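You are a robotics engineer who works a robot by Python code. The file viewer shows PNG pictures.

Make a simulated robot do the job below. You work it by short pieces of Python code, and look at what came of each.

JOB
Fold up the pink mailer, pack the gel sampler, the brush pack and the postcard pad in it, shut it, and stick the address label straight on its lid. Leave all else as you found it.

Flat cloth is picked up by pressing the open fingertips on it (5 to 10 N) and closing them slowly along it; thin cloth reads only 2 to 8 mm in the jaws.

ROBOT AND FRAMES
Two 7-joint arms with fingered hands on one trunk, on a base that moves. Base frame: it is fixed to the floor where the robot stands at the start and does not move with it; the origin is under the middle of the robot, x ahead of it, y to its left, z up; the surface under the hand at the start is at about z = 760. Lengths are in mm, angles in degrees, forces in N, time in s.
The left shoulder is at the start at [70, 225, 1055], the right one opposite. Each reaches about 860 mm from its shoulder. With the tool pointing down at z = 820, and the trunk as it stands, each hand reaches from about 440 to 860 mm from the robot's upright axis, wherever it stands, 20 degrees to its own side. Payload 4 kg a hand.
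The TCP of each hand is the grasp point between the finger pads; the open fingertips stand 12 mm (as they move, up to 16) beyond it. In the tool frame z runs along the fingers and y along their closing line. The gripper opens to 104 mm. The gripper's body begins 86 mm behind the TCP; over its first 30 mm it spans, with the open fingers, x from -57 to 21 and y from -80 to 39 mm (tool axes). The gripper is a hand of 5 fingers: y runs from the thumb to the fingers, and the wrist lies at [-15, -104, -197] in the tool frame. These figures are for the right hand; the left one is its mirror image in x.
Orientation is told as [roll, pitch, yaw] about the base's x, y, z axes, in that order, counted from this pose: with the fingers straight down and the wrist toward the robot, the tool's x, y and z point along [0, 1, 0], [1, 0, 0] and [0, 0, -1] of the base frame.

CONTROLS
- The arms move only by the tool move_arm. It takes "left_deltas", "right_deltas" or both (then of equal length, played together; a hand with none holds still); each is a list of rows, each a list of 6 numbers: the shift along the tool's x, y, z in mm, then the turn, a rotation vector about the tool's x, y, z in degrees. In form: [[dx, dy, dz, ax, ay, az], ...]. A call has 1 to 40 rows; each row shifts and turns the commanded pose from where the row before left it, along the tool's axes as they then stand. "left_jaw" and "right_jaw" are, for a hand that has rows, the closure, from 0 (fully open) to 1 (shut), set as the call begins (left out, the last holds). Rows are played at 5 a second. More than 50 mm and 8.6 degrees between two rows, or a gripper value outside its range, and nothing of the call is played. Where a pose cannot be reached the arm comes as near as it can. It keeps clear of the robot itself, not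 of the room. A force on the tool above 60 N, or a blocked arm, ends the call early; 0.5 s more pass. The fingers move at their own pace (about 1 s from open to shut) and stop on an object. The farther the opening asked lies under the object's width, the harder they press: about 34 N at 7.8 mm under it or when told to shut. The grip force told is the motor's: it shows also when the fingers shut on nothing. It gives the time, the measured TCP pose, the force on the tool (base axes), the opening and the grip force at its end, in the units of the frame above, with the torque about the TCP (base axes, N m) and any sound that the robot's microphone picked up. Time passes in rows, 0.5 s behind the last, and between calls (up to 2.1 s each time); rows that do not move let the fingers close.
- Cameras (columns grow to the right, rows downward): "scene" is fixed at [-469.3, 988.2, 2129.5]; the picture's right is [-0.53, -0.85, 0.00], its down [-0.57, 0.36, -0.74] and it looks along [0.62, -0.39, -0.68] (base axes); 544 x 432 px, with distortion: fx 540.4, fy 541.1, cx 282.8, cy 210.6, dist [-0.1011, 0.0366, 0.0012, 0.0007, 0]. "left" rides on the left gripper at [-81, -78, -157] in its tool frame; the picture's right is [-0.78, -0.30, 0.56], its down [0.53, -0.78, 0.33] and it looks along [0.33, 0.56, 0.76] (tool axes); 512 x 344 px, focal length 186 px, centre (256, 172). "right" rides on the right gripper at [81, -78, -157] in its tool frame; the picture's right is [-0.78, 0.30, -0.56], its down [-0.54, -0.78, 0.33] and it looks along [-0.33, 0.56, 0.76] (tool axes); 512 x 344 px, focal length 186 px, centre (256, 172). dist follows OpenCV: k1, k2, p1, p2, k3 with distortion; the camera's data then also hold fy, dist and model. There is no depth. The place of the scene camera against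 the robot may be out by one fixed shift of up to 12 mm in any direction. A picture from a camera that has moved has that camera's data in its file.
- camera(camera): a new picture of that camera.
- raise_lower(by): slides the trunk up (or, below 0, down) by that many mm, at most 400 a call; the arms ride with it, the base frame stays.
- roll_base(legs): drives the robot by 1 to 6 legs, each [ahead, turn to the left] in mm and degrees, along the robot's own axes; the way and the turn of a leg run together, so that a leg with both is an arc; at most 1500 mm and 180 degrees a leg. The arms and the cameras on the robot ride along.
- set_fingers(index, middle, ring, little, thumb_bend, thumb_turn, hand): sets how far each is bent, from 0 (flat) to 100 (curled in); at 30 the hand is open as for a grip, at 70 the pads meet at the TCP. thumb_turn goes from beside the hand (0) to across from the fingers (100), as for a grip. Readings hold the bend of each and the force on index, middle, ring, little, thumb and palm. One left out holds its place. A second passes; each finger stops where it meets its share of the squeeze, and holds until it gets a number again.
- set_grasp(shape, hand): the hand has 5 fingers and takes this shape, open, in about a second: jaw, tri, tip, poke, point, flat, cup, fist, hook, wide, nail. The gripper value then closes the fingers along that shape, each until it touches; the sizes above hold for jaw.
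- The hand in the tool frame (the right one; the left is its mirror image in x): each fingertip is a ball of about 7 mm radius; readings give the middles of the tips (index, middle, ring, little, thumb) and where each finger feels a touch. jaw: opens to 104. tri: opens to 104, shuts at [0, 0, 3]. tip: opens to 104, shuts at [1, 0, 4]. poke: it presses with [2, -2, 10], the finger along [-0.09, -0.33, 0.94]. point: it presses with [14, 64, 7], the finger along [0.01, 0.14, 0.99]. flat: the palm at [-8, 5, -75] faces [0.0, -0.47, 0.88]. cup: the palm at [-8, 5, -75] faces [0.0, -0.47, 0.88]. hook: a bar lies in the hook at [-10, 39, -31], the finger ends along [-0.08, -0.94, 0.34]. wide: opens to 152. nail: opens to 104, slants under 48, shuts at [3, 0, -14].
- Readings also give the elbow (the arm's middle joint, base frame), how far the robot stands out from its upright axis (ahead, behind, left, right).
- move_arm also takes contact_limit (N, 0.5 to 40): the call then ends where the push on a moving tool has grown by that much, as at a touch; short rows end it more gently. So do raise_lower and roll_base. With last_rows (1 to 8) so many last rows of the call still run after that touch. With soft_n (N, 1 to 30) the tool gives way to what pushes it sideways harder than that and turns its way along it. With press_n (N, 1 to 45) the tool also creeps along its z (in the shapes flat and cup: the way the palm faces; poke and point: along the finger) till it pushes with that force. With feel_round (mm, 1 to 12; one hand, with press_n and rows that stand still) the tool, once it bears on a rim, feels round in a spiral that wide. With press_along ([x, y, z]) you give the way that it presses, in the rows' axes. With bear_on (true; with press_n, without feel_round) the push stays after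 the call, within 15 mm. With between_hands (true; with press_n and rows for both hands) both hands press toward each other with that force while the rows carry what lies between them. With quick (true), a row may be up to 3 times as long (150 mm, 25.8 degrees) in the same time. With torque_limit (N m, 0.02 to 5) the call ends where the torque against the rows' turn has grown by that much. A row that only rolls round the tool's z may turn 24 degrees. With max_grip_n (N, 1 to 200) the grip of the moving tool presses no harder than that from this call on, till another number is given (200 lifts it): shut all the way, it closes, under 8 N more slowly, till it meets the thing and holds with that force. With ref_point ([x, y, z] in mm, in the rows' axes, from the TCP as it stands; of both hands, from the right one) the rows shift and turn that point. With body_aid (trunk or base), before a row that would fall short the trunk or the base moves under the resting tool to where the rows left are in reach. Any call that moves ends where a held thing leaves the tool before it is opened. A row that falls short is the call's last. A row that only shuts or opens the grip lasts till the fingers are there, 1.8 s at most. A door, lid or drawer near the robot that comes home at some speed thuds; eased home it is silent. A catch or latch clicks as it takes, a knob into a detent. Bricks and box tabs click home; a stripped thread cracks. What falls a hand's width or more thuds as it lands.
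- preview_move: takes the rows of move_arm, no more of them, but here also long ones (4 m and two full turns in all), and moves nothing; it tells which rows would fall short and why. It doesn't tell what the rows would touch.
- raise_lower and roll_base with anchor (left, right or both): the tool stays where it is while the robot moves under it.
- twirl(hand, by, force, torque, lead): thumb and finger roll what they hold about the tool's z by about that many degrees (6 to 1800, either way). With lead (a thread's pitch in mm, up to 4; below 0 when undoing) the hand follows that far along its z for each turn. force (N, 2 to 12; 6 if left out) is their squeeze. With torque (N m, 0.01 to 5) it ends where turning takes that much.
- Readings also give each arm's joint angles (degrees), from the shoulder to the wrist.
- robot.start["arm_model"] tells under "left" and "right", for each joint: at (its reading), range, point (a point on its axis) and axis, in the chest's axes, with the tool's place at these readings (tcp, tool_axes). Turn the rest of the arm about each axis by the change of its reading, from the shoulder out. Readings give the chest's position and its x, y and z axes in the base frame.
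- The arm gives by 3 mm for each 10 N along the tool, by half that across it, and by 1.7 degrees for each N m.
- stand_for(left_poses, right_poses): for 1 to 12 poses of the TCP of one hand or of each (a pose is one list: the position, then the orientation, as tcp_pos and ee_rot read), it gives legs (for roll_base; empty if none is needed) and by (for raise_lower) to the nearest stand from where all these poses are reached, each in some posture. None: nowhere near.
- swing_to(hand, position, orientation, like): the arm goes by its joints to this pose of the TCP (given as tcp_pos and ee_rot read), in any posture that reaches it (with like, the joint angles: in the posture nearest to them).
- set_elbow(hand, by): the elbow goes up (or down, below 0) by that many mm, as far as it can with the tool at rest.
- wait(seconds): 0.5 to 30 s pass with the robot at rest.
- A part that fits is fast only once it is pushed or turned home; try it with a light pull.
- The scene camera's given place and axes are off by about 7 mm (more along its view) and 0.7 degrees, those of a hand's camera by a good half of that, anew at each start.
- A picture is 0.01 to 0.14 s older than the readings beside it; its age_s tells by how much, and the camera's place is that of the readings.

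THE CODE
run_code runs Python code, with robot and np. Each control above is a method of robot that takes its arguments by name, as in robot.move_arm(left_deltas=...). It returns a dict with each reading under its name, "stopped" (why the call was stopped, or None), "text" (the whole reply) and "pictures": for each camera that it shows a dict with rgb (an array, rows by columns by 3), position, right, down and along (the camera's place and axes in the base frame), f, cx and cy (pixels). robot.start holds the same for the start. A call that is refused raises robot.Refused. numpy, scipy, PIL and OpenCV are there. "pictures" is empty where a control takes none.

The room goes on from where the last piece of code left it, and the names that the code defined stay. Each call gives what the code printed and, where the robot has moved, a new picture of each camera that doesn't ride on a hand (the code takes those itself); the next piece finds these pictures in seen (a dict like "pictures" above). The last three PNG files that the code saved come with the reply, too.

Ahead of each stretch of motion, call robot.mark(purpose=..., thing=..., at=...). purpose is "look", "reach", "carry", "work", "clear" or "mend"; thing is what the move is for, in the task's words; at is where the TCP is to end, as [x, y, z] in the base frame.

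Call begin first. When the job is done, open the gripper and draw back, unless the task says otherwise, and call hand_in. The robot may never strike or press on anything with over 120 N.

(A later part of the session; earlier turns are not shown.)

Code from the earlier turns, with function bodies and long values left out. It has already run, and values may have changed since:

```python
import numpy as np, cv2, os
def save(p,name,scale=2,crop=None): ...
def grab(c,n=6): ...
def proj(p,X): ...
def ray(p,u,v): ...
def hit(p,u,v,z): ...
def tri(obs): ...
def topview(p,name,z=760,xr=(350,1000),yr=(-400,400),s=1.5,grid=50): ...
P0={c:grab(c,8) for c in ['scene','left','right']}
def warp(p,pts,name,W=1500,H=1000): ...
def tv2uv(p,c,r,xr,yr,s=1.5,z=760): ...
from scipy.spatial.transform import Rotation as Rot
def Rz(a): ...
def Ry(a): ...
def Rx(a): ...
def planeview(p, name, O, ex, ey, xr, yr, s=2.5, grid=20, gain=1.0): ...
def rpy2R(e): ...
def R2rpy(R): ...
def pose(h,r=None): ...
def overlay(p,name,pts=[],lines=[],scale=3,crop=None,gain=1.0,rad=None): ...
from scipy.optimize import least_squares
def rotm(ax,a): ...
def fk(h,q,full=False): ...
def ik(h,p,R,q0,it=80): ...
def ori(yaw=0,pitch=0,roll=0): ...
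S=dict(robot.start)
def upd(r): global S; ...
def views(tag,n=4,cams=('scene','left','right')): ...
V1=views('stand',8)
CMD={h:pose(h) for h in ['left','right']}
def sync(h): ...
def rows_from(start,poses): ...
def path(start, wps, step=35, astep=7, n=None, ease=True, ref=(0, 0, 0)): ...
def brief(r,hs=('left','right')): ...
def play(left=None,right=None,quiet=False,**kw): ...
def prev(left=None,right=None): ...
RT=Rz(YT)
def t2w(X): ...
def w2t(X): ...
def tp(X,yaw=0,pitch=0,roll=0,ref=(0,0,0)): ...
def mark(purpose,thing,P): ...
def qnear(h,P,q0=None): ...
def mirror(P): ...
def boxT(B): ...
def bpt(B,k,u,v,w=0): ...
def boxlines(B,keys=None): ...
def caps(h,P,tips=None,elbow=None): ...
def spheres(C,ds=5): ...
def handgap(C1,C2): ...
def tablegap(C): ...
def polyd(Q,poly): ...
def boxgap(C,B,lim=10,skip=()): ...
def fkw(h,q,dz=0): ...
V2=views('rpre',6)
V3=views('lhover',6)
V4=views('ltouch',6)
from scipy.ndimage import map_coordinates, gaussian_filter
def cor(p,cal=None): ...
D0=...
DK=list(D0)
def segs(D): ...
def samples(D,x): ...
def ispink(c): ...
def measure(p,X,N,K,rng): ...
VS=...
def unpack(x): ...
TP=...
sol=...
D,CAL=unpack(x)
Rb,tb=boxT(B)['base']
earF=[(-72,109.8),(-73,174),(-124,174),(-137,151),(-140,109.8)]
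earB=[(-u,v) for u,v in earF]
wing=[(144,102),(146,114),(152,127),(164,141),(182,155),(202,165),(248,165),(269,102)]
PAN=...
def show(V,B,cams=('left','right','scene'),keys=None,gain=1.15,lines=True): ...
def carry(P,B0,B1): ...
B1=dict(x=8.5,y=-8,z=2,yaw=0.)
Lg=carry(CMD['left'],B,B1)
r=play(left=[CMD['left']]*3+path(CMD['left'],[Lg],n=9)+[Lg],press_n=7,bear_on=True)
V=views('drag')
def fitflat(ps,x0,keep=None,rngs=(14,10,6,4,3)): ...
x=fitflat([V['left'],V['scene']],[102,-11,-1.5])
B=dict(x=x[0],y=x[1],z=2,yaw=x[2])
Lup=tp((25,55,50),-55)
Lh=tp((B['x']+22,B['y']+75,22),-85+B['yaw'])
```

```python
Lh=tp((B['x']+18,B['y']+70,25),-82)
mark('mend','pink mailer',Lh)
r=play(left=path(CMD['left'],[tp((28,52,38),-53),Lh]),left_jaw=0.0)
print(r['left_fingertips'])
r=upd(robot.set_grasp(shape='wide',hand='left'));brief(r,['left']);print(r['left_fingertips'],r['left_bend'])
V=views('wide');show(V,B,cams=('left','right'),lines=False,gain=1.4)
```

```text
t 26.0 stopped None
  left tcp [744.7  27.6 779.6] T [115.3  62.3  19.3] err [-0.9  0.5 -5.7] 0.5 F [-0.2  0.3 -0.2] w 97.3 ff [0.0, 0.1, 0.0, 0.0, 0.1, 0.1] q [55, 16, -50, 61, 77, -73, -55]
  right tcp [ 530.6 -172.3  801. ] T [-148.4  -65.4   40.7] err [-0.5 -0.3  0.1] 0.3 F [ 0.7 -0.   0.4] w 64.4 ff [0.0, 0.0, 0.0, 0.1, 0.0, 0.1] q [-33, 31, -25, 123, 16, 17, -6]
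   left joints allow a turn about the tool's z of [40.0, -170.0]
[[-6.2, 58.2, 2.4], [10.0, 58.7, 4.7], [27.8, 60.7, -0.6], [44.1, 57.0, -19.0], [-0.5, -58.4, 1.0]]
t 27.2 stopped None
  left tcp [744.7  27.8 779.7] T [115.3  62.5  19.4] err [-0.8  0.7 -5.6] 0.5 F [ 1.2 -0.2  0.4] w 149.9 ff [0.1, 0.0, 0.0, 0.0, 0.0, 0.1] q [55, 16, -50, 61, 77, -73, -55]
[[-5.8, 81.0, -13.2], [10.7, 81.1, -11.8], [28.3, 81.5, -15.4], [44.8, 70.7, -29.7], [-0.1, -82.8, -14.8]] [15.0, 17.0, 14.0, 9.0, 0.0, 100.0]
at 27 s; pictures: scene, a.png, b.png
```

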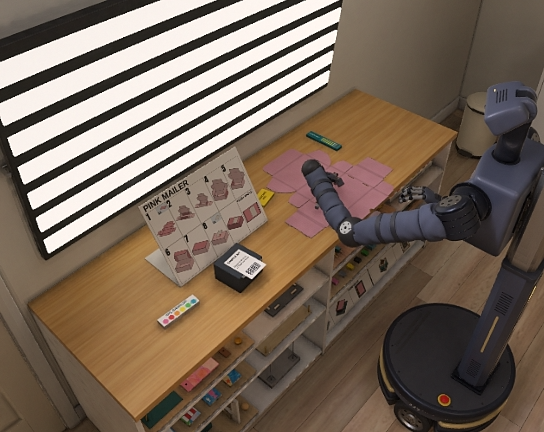

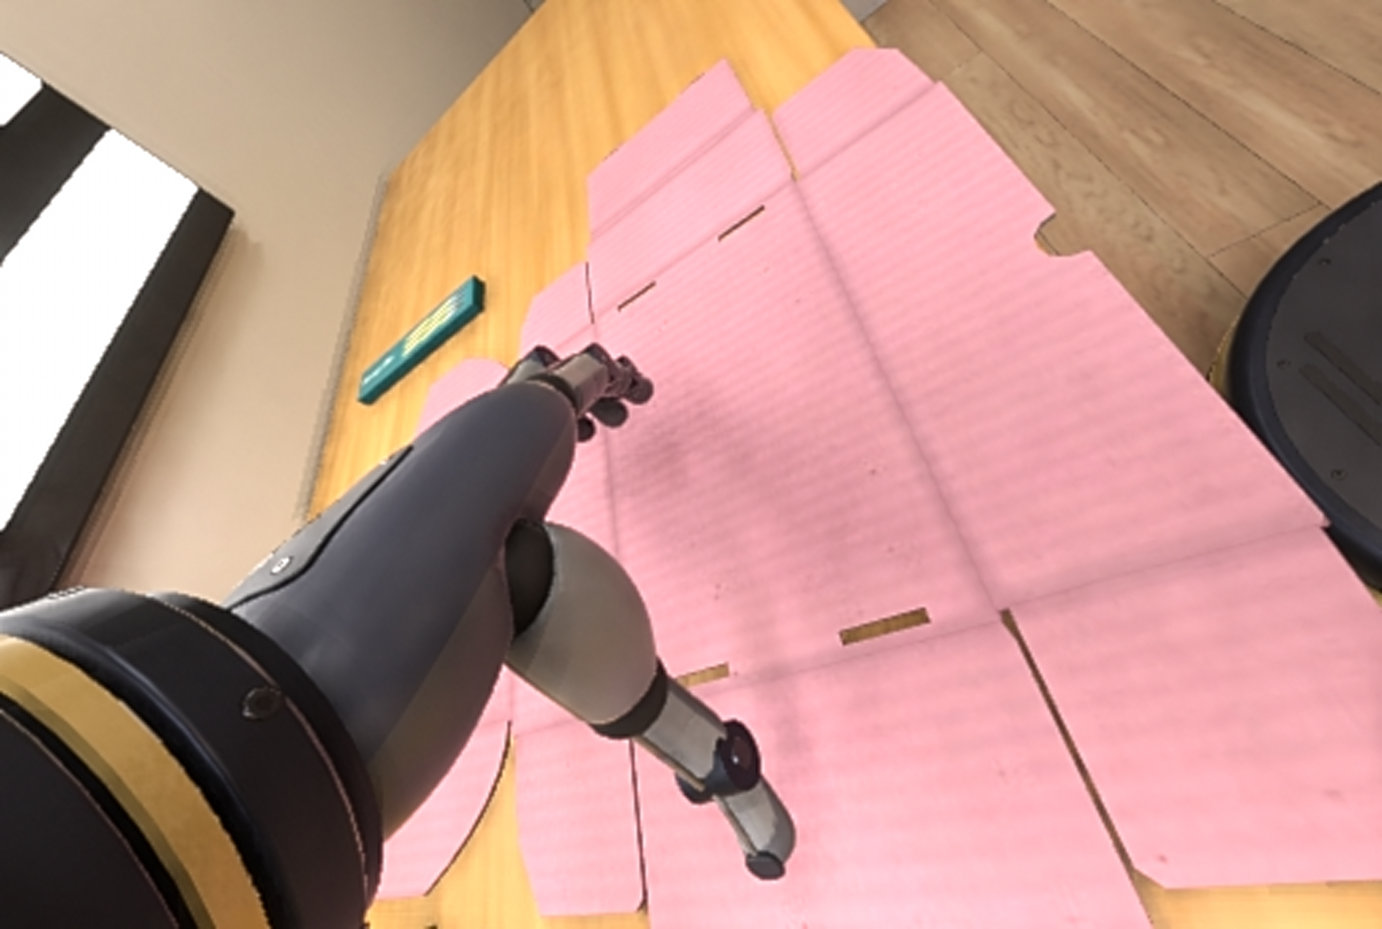

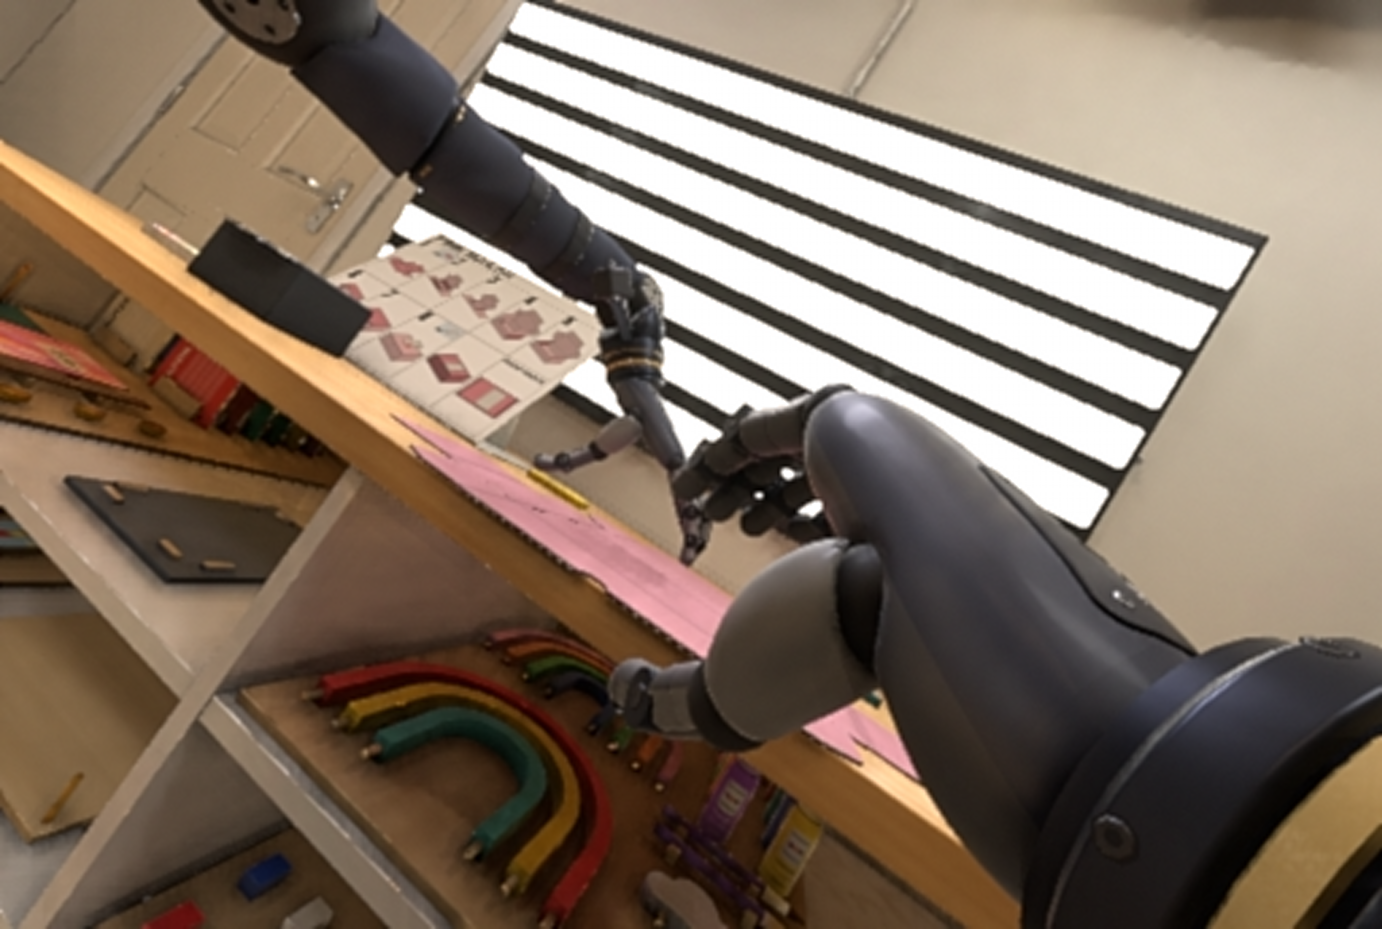

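```python
sync('left')
Ld=tp((B['x']+18,B['y']+70,-2),-82,-0.7);mark('reach','pink mailer',Ld)
r=play(left=path(CMD['left'],[Ld],n=3),quiet=True)
r=play(left=[Ld]*4,press_n=10,bear_on=True);print(r['left_fingertips'])
ff=r['left_finger forces'];tch=r.get('left_touch')
if sum(ff[:4])>2:
    B1=dict(x=8.5,y=-8,z=2,yaw=0.)
    Lg=carry(CMD['left'],B,B1);mark('work','pink mailer',Lg)
    r=play(left=path(CMD['left'],[Lg],n=9)+[Lg],press_n=10,bear_on=True)
    B=B1
V=views('drag2');show(V,B)
```

```text
t 29.5 stopped None
  left tcp [746.4  26.7 755. ] T [116.6  60.9  -5.3] err [ 0.5 -0.9 -3.3] 0.2 F [0.5 1.8 8.5] w 151.8 ff [0.0, 5.2, 0.1, 0.1, 3.9, 0.0] q [54, 15, -49, 58, 77, -70, -59]
  right tcp [ 530.6 -171.6  801.3] T [-148.2  -64.7   41. ] err [-0.3  0.4  0.4] 0.3 F [-0.5 -0.  -0.3] w 64.4 ff [0.1, 0.0, 0.0, 0.0, 0.0, 0.0] q [-33, 31, -25, 123, 16, 17, -6]
   left_mean force [-0.83, 1.1, 6.33]
   left_still pressing with 10
   left_touch [None, [9.4, 87.4, -6.9], None, None, [0.2, -84.1, -9.5]]
   right_mean force [0.11, 0.02, -0.19]
   left joints allow a turn about the tool's z of [30.0, -170.0]
[[-5.3, 81.6, -13.7], [10.6, 83.8, -13.8], [28.3, 83.7, -17.1], [45.5, 77.9, -37.9], [0.1, -84.6, -15.1]]
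t 32.0 stopped None
  left tcp [6.612e+02 2.000e-01 7.558e+02] T [27.4 60.8 -4.5] err [ 1.9 -1.4 -2.5] 0.9 F [ 2.5  2.4 11.7] w 151.7 ff [0.0, 7.6, 0.0, 0.0, 3.9, 0.1] q [42, 26, -50, 86, 72, -69, -43]
  right tcp [ 530.9 -171.8  801.3] T [-147.9  -65.    41. ] err [-0.1  0.1  0.4] 0.3 F [-0.7 -0.6  0.1] w 64.4 ff [0.0, 0.0, 0.1, 0.0, 0.0, 0.0] q [-33, 31, -25, 123, 16, 17, -6]
   left_still pressing with 10
   left_touch [None, [7.3, 87.1, -5.8], None, None, [-1.0, -83.5, -9.3]]
   left joints allow a turn about the tool's z of [140.0, -140.0]
at 32 s; pictures: scene, a.png, b.png, c.png
```

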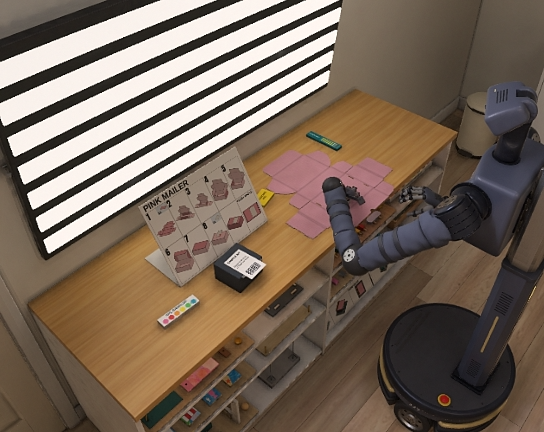

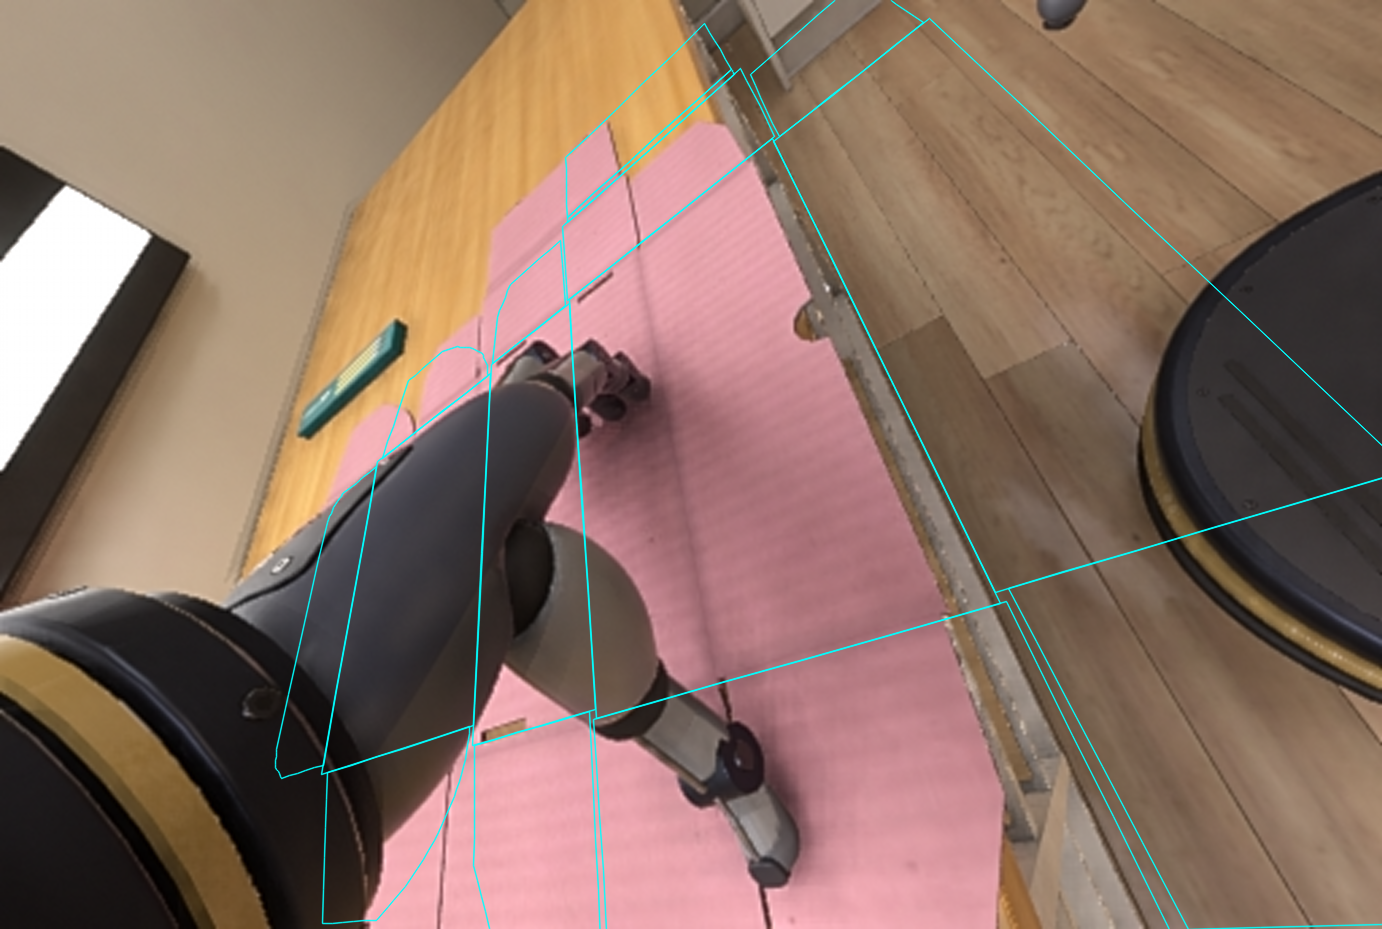

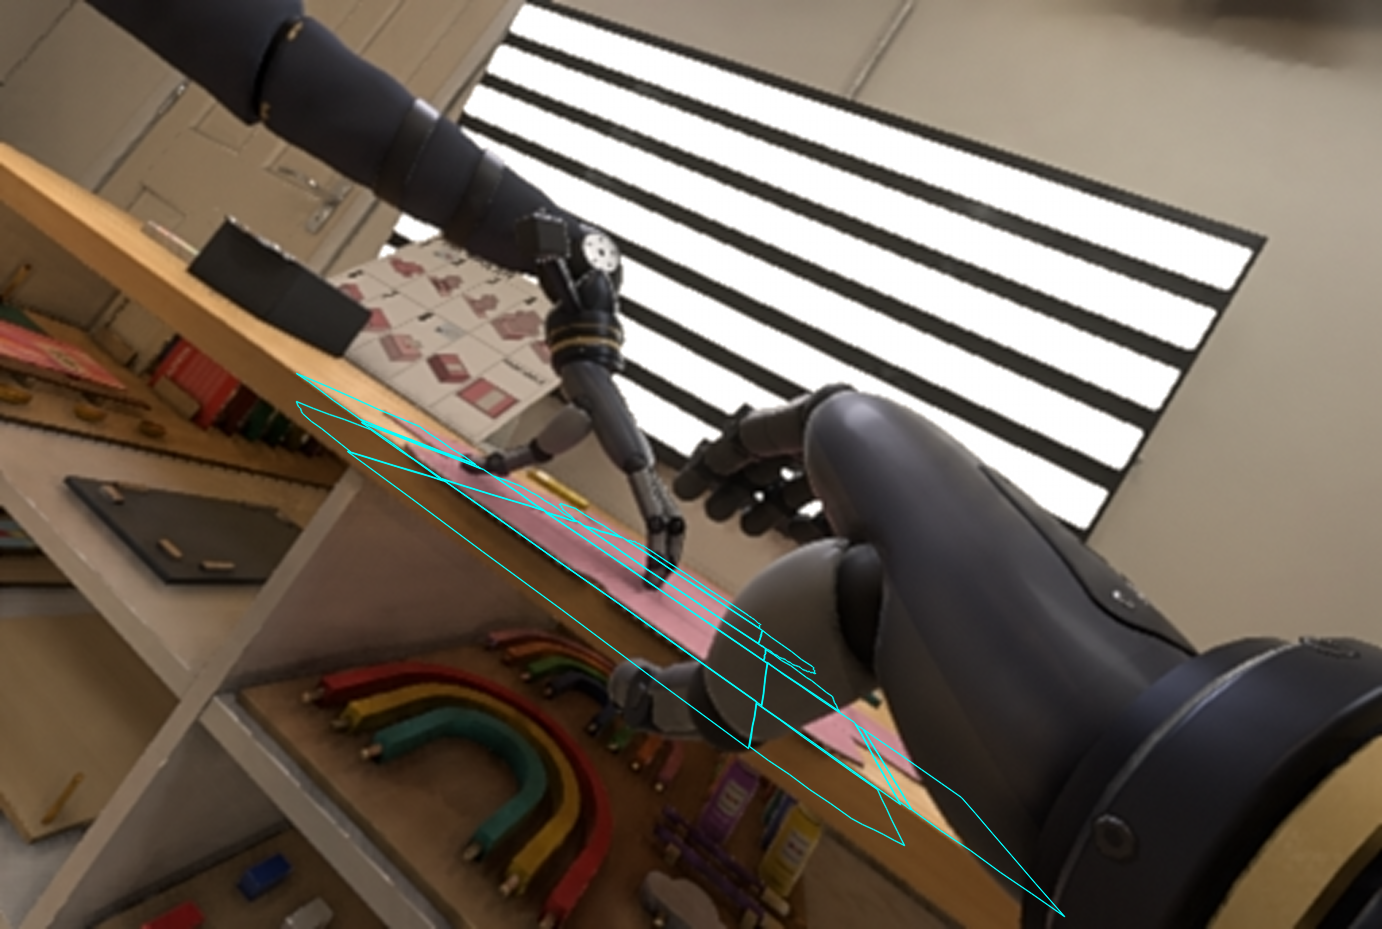

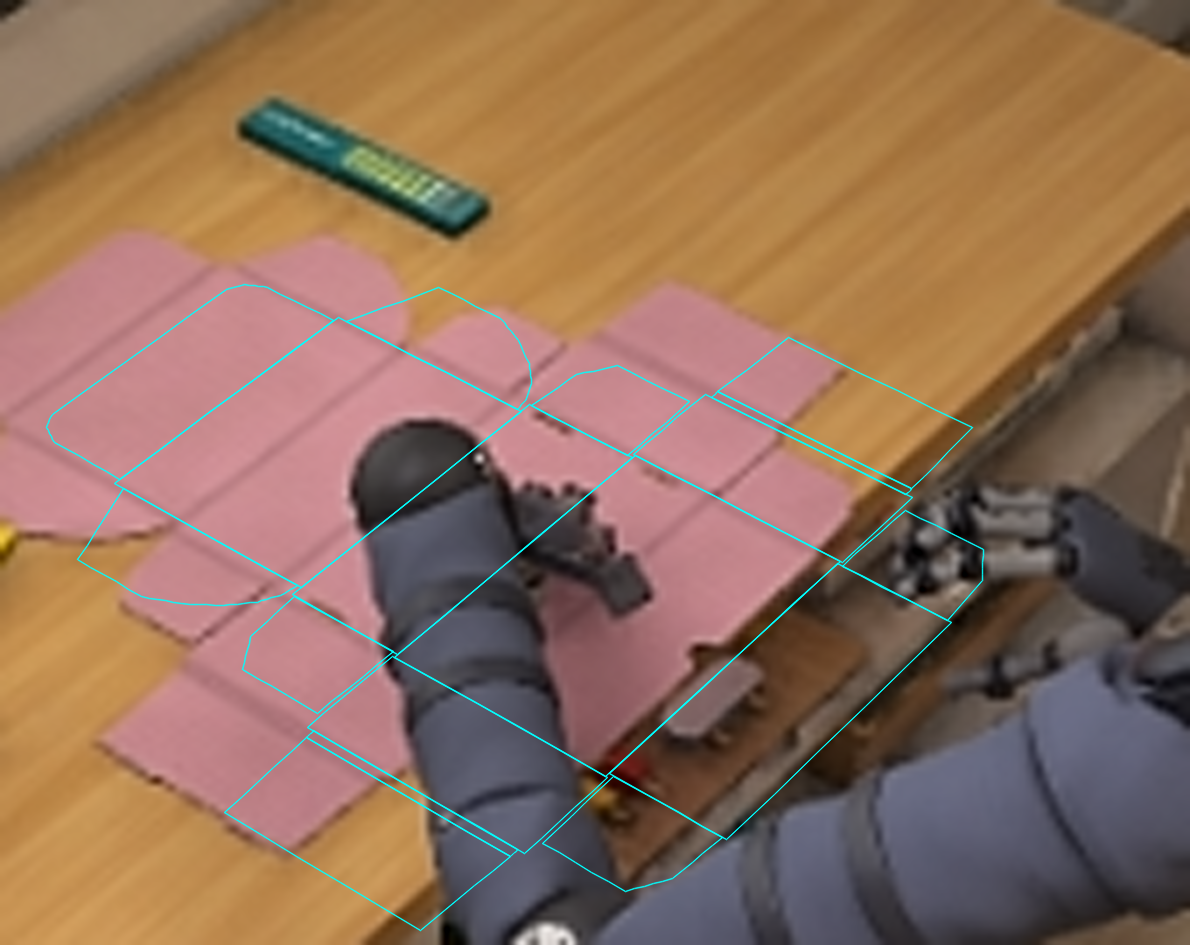

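```python
x=fitflat([V['left'],V['scene']],[95,-8,0.3]);B=dict(x=x[0],y=x[1],z=2,yaw=x[2])
planeview(cor(V['left']),'a.png',t2w([0,0,0]),RT[:,0],RT[:,1],(-80,60),(-260,200),s=3,gain=1.5)
planeview(cor(V3['left']),'b.png',t2w([0,0,0]),RT[:,0],RT[:,1],(-80,20),(-260,120),s=4,grid=10,gain=1.5)
planeview(cor(V1['right']),'c.png',t2w([0,0,0]),RT[:,0],RT[:,1],(-80,20),(-160,220),s=4,grid=10,gain=1.5)
print(w2t(S['left_tcp_pos']+pose('left')[1]@np.array(S['left_fingertips']).T.mean(1)),np.round(w2t(pose('left')[0]+np.array(S['left_fingertips'])@pose('left')[1].T)))
```

```text
fit [93.97 -6.99  0.13] [81, 136] 0.19
[49.70552643 15.55773148 15.99545663] [[ 34. -20.  11.]
 [ 50. -19.  11.]
 [ 68. -17.  15.]
 [ 83.  -9.  35.]
 [ 14. 143.   9.]]
at 32 s; pictures: a.png, b.png, c.png
```

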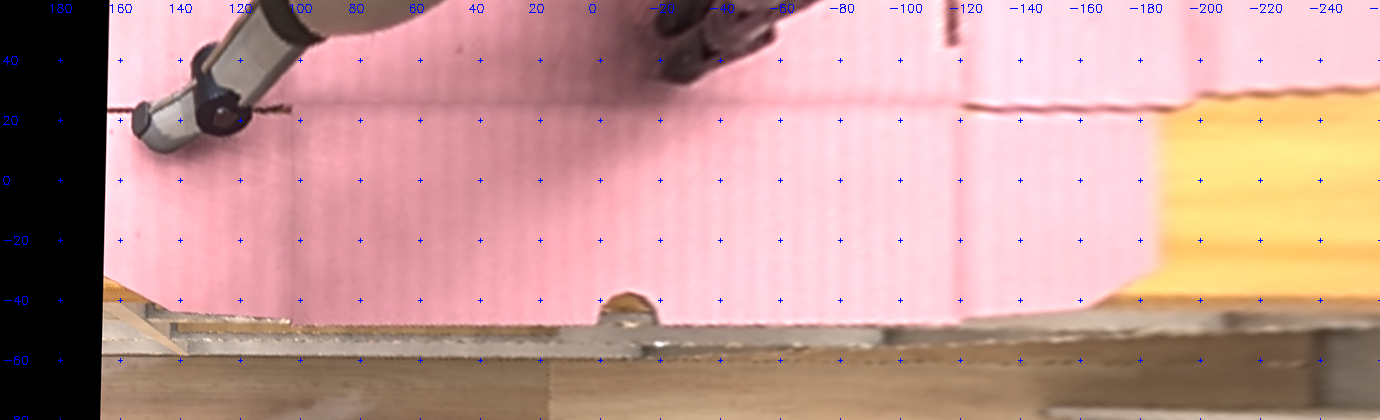

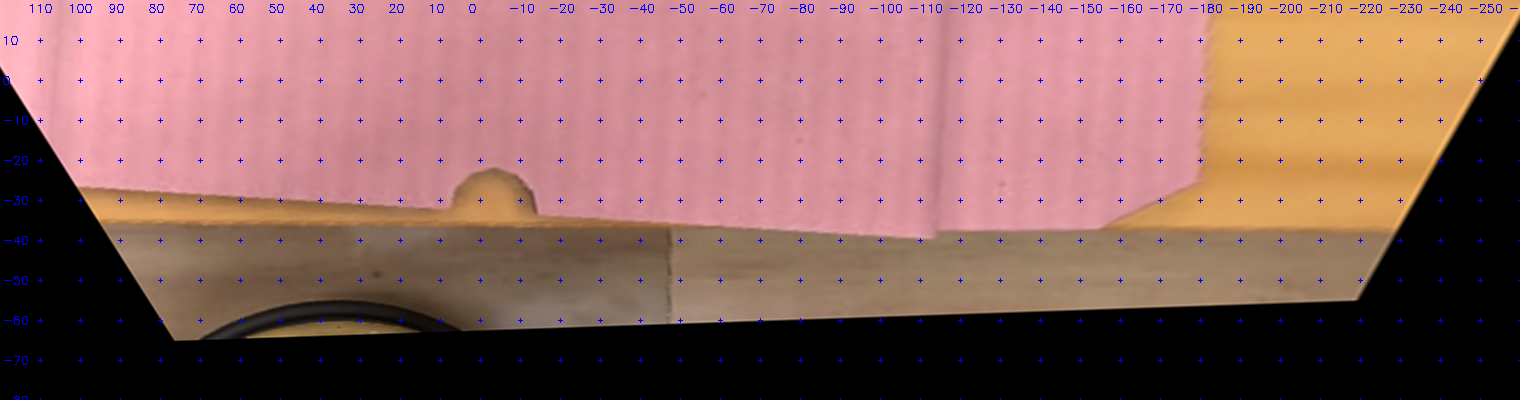

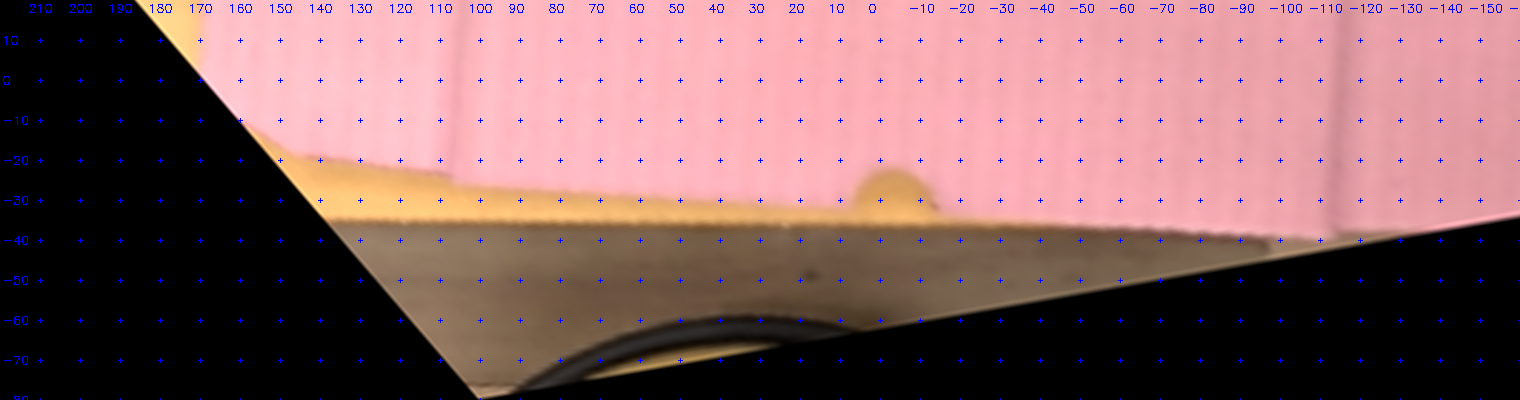

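```python
def thumb(x,y,h,yaw,pitch,ty,roll=0): return tp((x,y,h),yaw,pitch,roll,ref=(0,ty,3))
ty=-21
W=[thumb(-95,-48,-12,35,-72,ty),thumb(-54,-34,-11,35,-78,ty)]
pa=path(CMD['right'],W,step=28,ref=(0,ty,3))
pa+=[thumb(x,-32,h,35,-78,ty) for x,h in [(-49,-9),(-48,-4),(-48,2),(-44.5,9),(-38,12),(-33,13)]]
pa+=[pa[-1]]*2
prev(right=pa)
print([tablegap(caps('right',P,tips=[[6,20,4],[-11,20,4],[-27,20,0],[-42,22,-12],[0,-21,3]])) for P in pa[-9:]])
print(handgap(caps('right',pa[-1]),caps('left',pose('left'))))
mark('reach','pink mailer front wall',pa[-1])
r=play(right=pa,right_jaw=0.75,max_grip_n=14);print(r['right_fingertips'])
V=views('under');B['front']=19;show(V,B,gain=1.3)
```

```text
preview 15 rows: every row is in reach
right fingertips at the last pose, as now bent (base frame): [[634.0, -92.0, 831.0], [648.0, -103.0, 831.0], [658.0, -115.0, 833.0], [663.0, -134.0, 837.0], [629.0, -109.0, 756.0]]
[(np.float64(10.3), 'thumb'), (np.float64(5.3), 'thumb'), (np.float64(4.3), 'thumb'), (np.float64(4.5), 'thumb'), (np.float64(4.8), 'thumb'), (np.float64(4.9), 'thumb'), (np.float64(5.8), 'thumb'), (np.float64(5.8), 'thumb'), (np.float64(5.8), 'thumb')]
(np.float64(47.2), 'f1', 'f0p')
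t 35.5 stopped None
  left tcp [6.612e+02 1.000e-01 7.568e+02] T [27.4 60.7 -3.5] err [ 1.9 -1.5 -1.5] 0.6 F [ 4.   0.3 10.4] w 151.4 ff [0.0, 5.2, 0.0, 0.0, 5.2, 0.0] q [43, 26, -50, 87, 72, -69, -43]
  right tcp [ 630.1 -105.2  793.4] T [-33.5 -30.7  33.1] err [-1.6  0.5 -1.1] 0.3 F [-3.8 -0.6 -4.2] w 26.9 ff [0.0, 0.0, 0.0, 0.0, 5.1, 0.0] q [-7, 21, -34, 95, 13, 38, 1]
   left_mean force [2.74, 0.84, 11.58]
   left_still pressing with 10
   left_touch [None, [8.8, 87.6, -6.2], None, None, [-0.4, -83.9, -10.3]]
   right_mean force [-2.72, -1.16, -4.44]
   right_touch [None, None, None, None, [-0.4, -15.9, 2.4]]
   right joints allow a turn about the tool's z of [60.0, -110.0]
[[6.5, 19.4, 3.9], [-10.4, 19.2, 4.1], [-26.0, 21.2, 0.0], [-43.0, 23.2, -12.1], [0.0, -21.6, 3.1]]
at 36 s; pictures: scene, a.png, b.png, c.png
```

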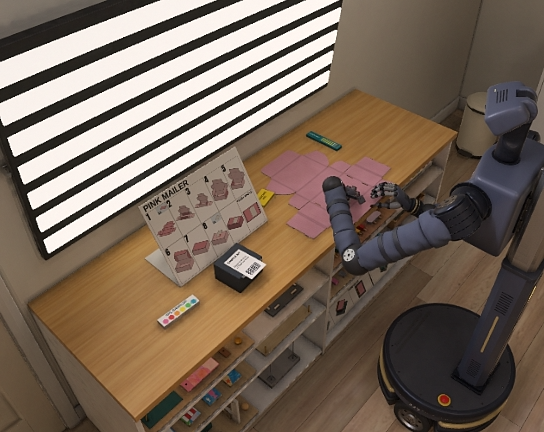

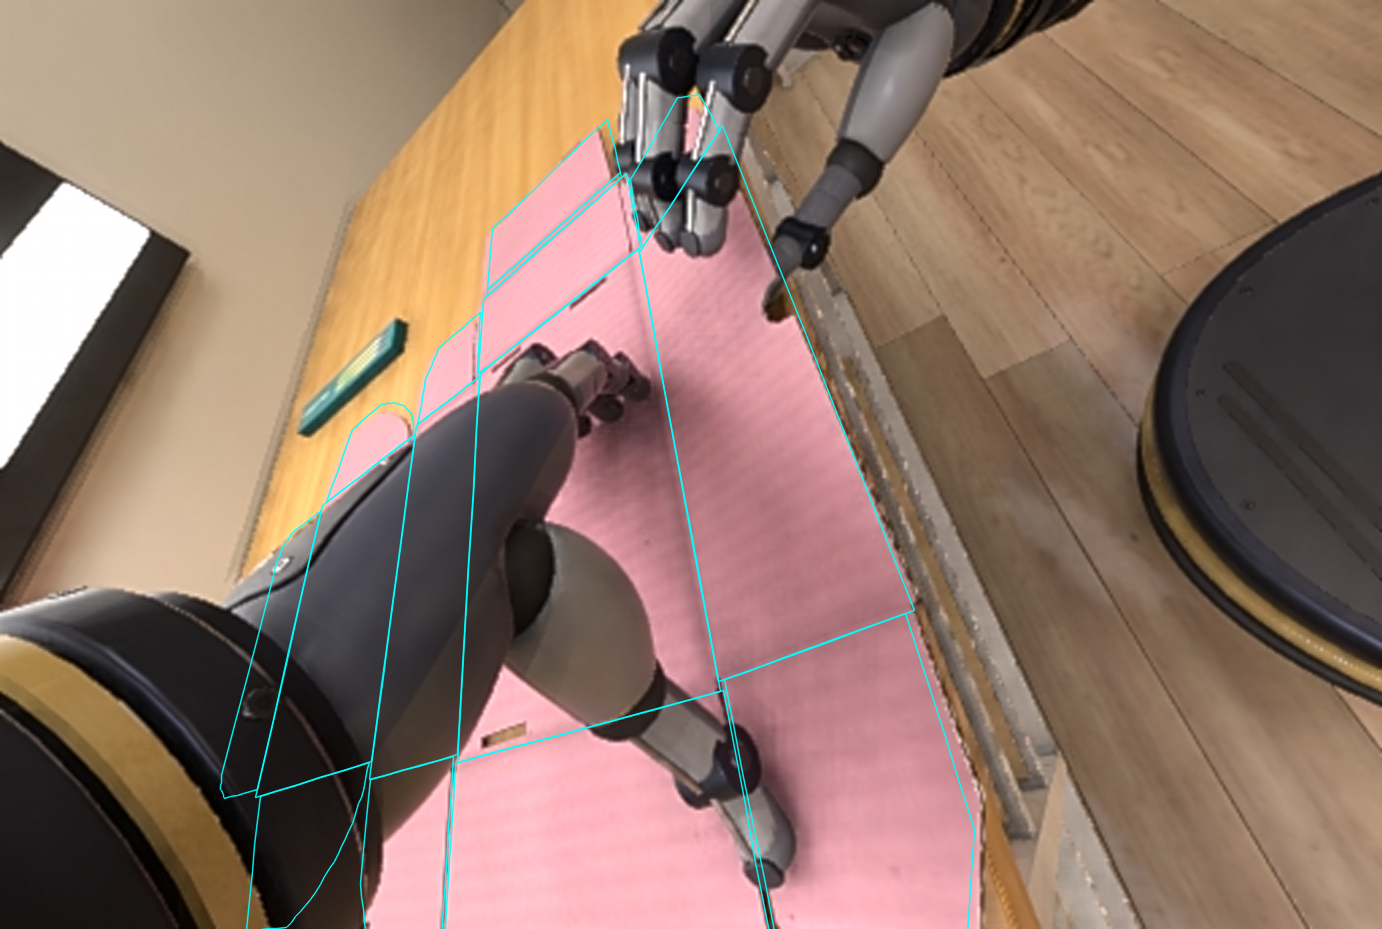

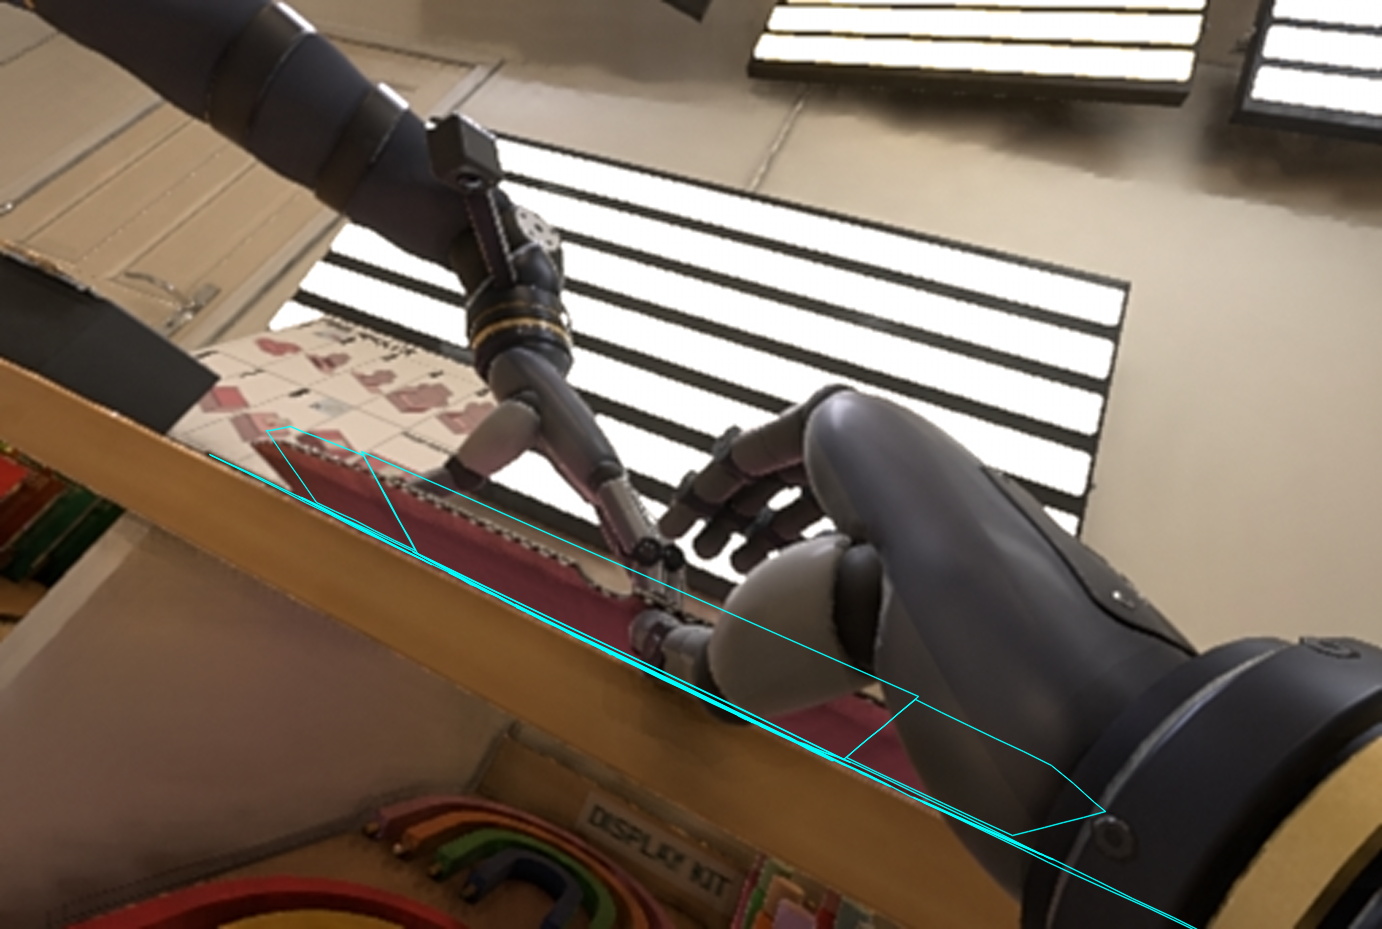

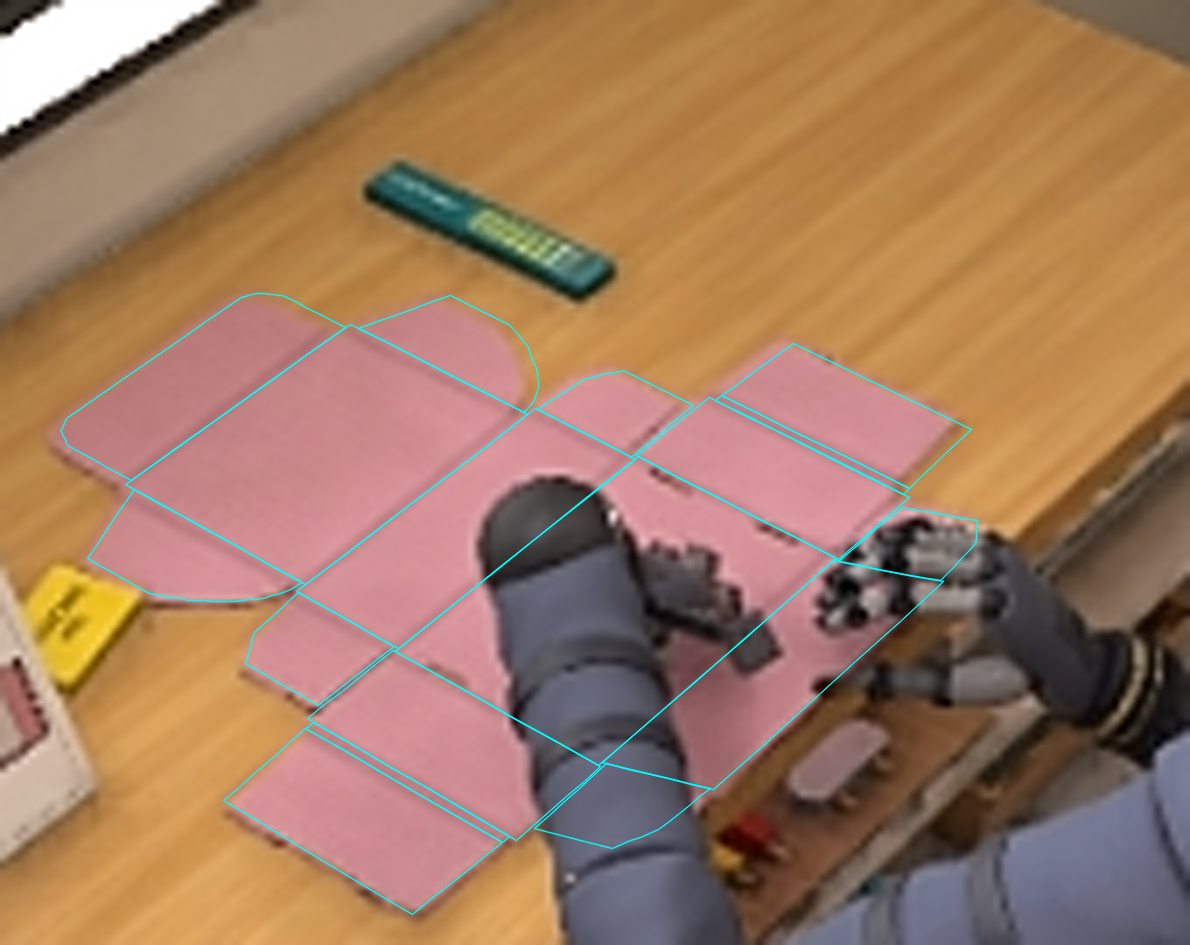

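```python
pa=path(CMD['right'],[thumb(-32,-32,11.5,28,-66,-21)],ref=(0,-21,3),n=2)
mark('reach','pink mailer front wall',thumb(-32,-32,11.5,28,-66,-9))
r=play(right=pa,quiet=True)
Lu=(CMD['left'][0]+[0,0,26],CMD['left'][1])
Rp=thumb(-32,-32,11.5,28,-66,-9)
r=play(right=[Rp]*4,left=[CMD['left']]+path(CMD['left'],[Lu],n=3),right_jaw=1.0,max_grip_n=14);print(r['right_fingertips'],r['right_grasp_force'])
V=views('pinch');x=fitflat([V['left'],V['scene']],[97,-5,1.3],keep=lambda u,v:u>-72);B.update(x=x[0],y=x[1],yaw=x[2],front=12);show(V,B,gain=1.3)
```

```text
t 37.9 stopped None
  left tcp [6.595e+02 7.000e-01 7.768e+02] T [25.9 61.8 16.5] err [ 0.5 -0.5 -7.5] 0.5 F [-0.2  0.7  0.8] w 151.3 ff [0.1, 0.1, 0.1, 0.0, 0.1, 0.0] q [44, 27, -49, 89, 72, -72, -41]
  right tcp [ 632.8 -106.3  781. ] T [-31.2 -32.5  20.7] err [-0.  -1.  -0.2] 0.3 F [-0.1  0.1 -0.3] w 8.2 ff [3.0, 0.6, 0.7, 0.2, 4.7, 0.0] q [-14, 16, -28, 104, 14, 20, -7]
   right_touch [[6.4, -1.0, 3.6], [-11.3, -2.4, 5.4], [-27.5, -3.0, 3.0], None, [1.0, -6.0, -1.3]]
   left joints allow a turn about the tool's z of [140.0, -130.0]
   right joints allow a turn about the tool's z of [30.0, -280.0]
[[6.4, 4.0, 1.8], [-11.2, 4.1, 3.0], [-26.9, 1.8, 1.1], [-41.4, 4.2, -12.0], [0.9, -12.2, 1.3]] 14.0
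fit [99.37 -8.46  2.08] [44, 110] 0.39
at 38 s; pictures: scene, a.png, b.png, c.png
```

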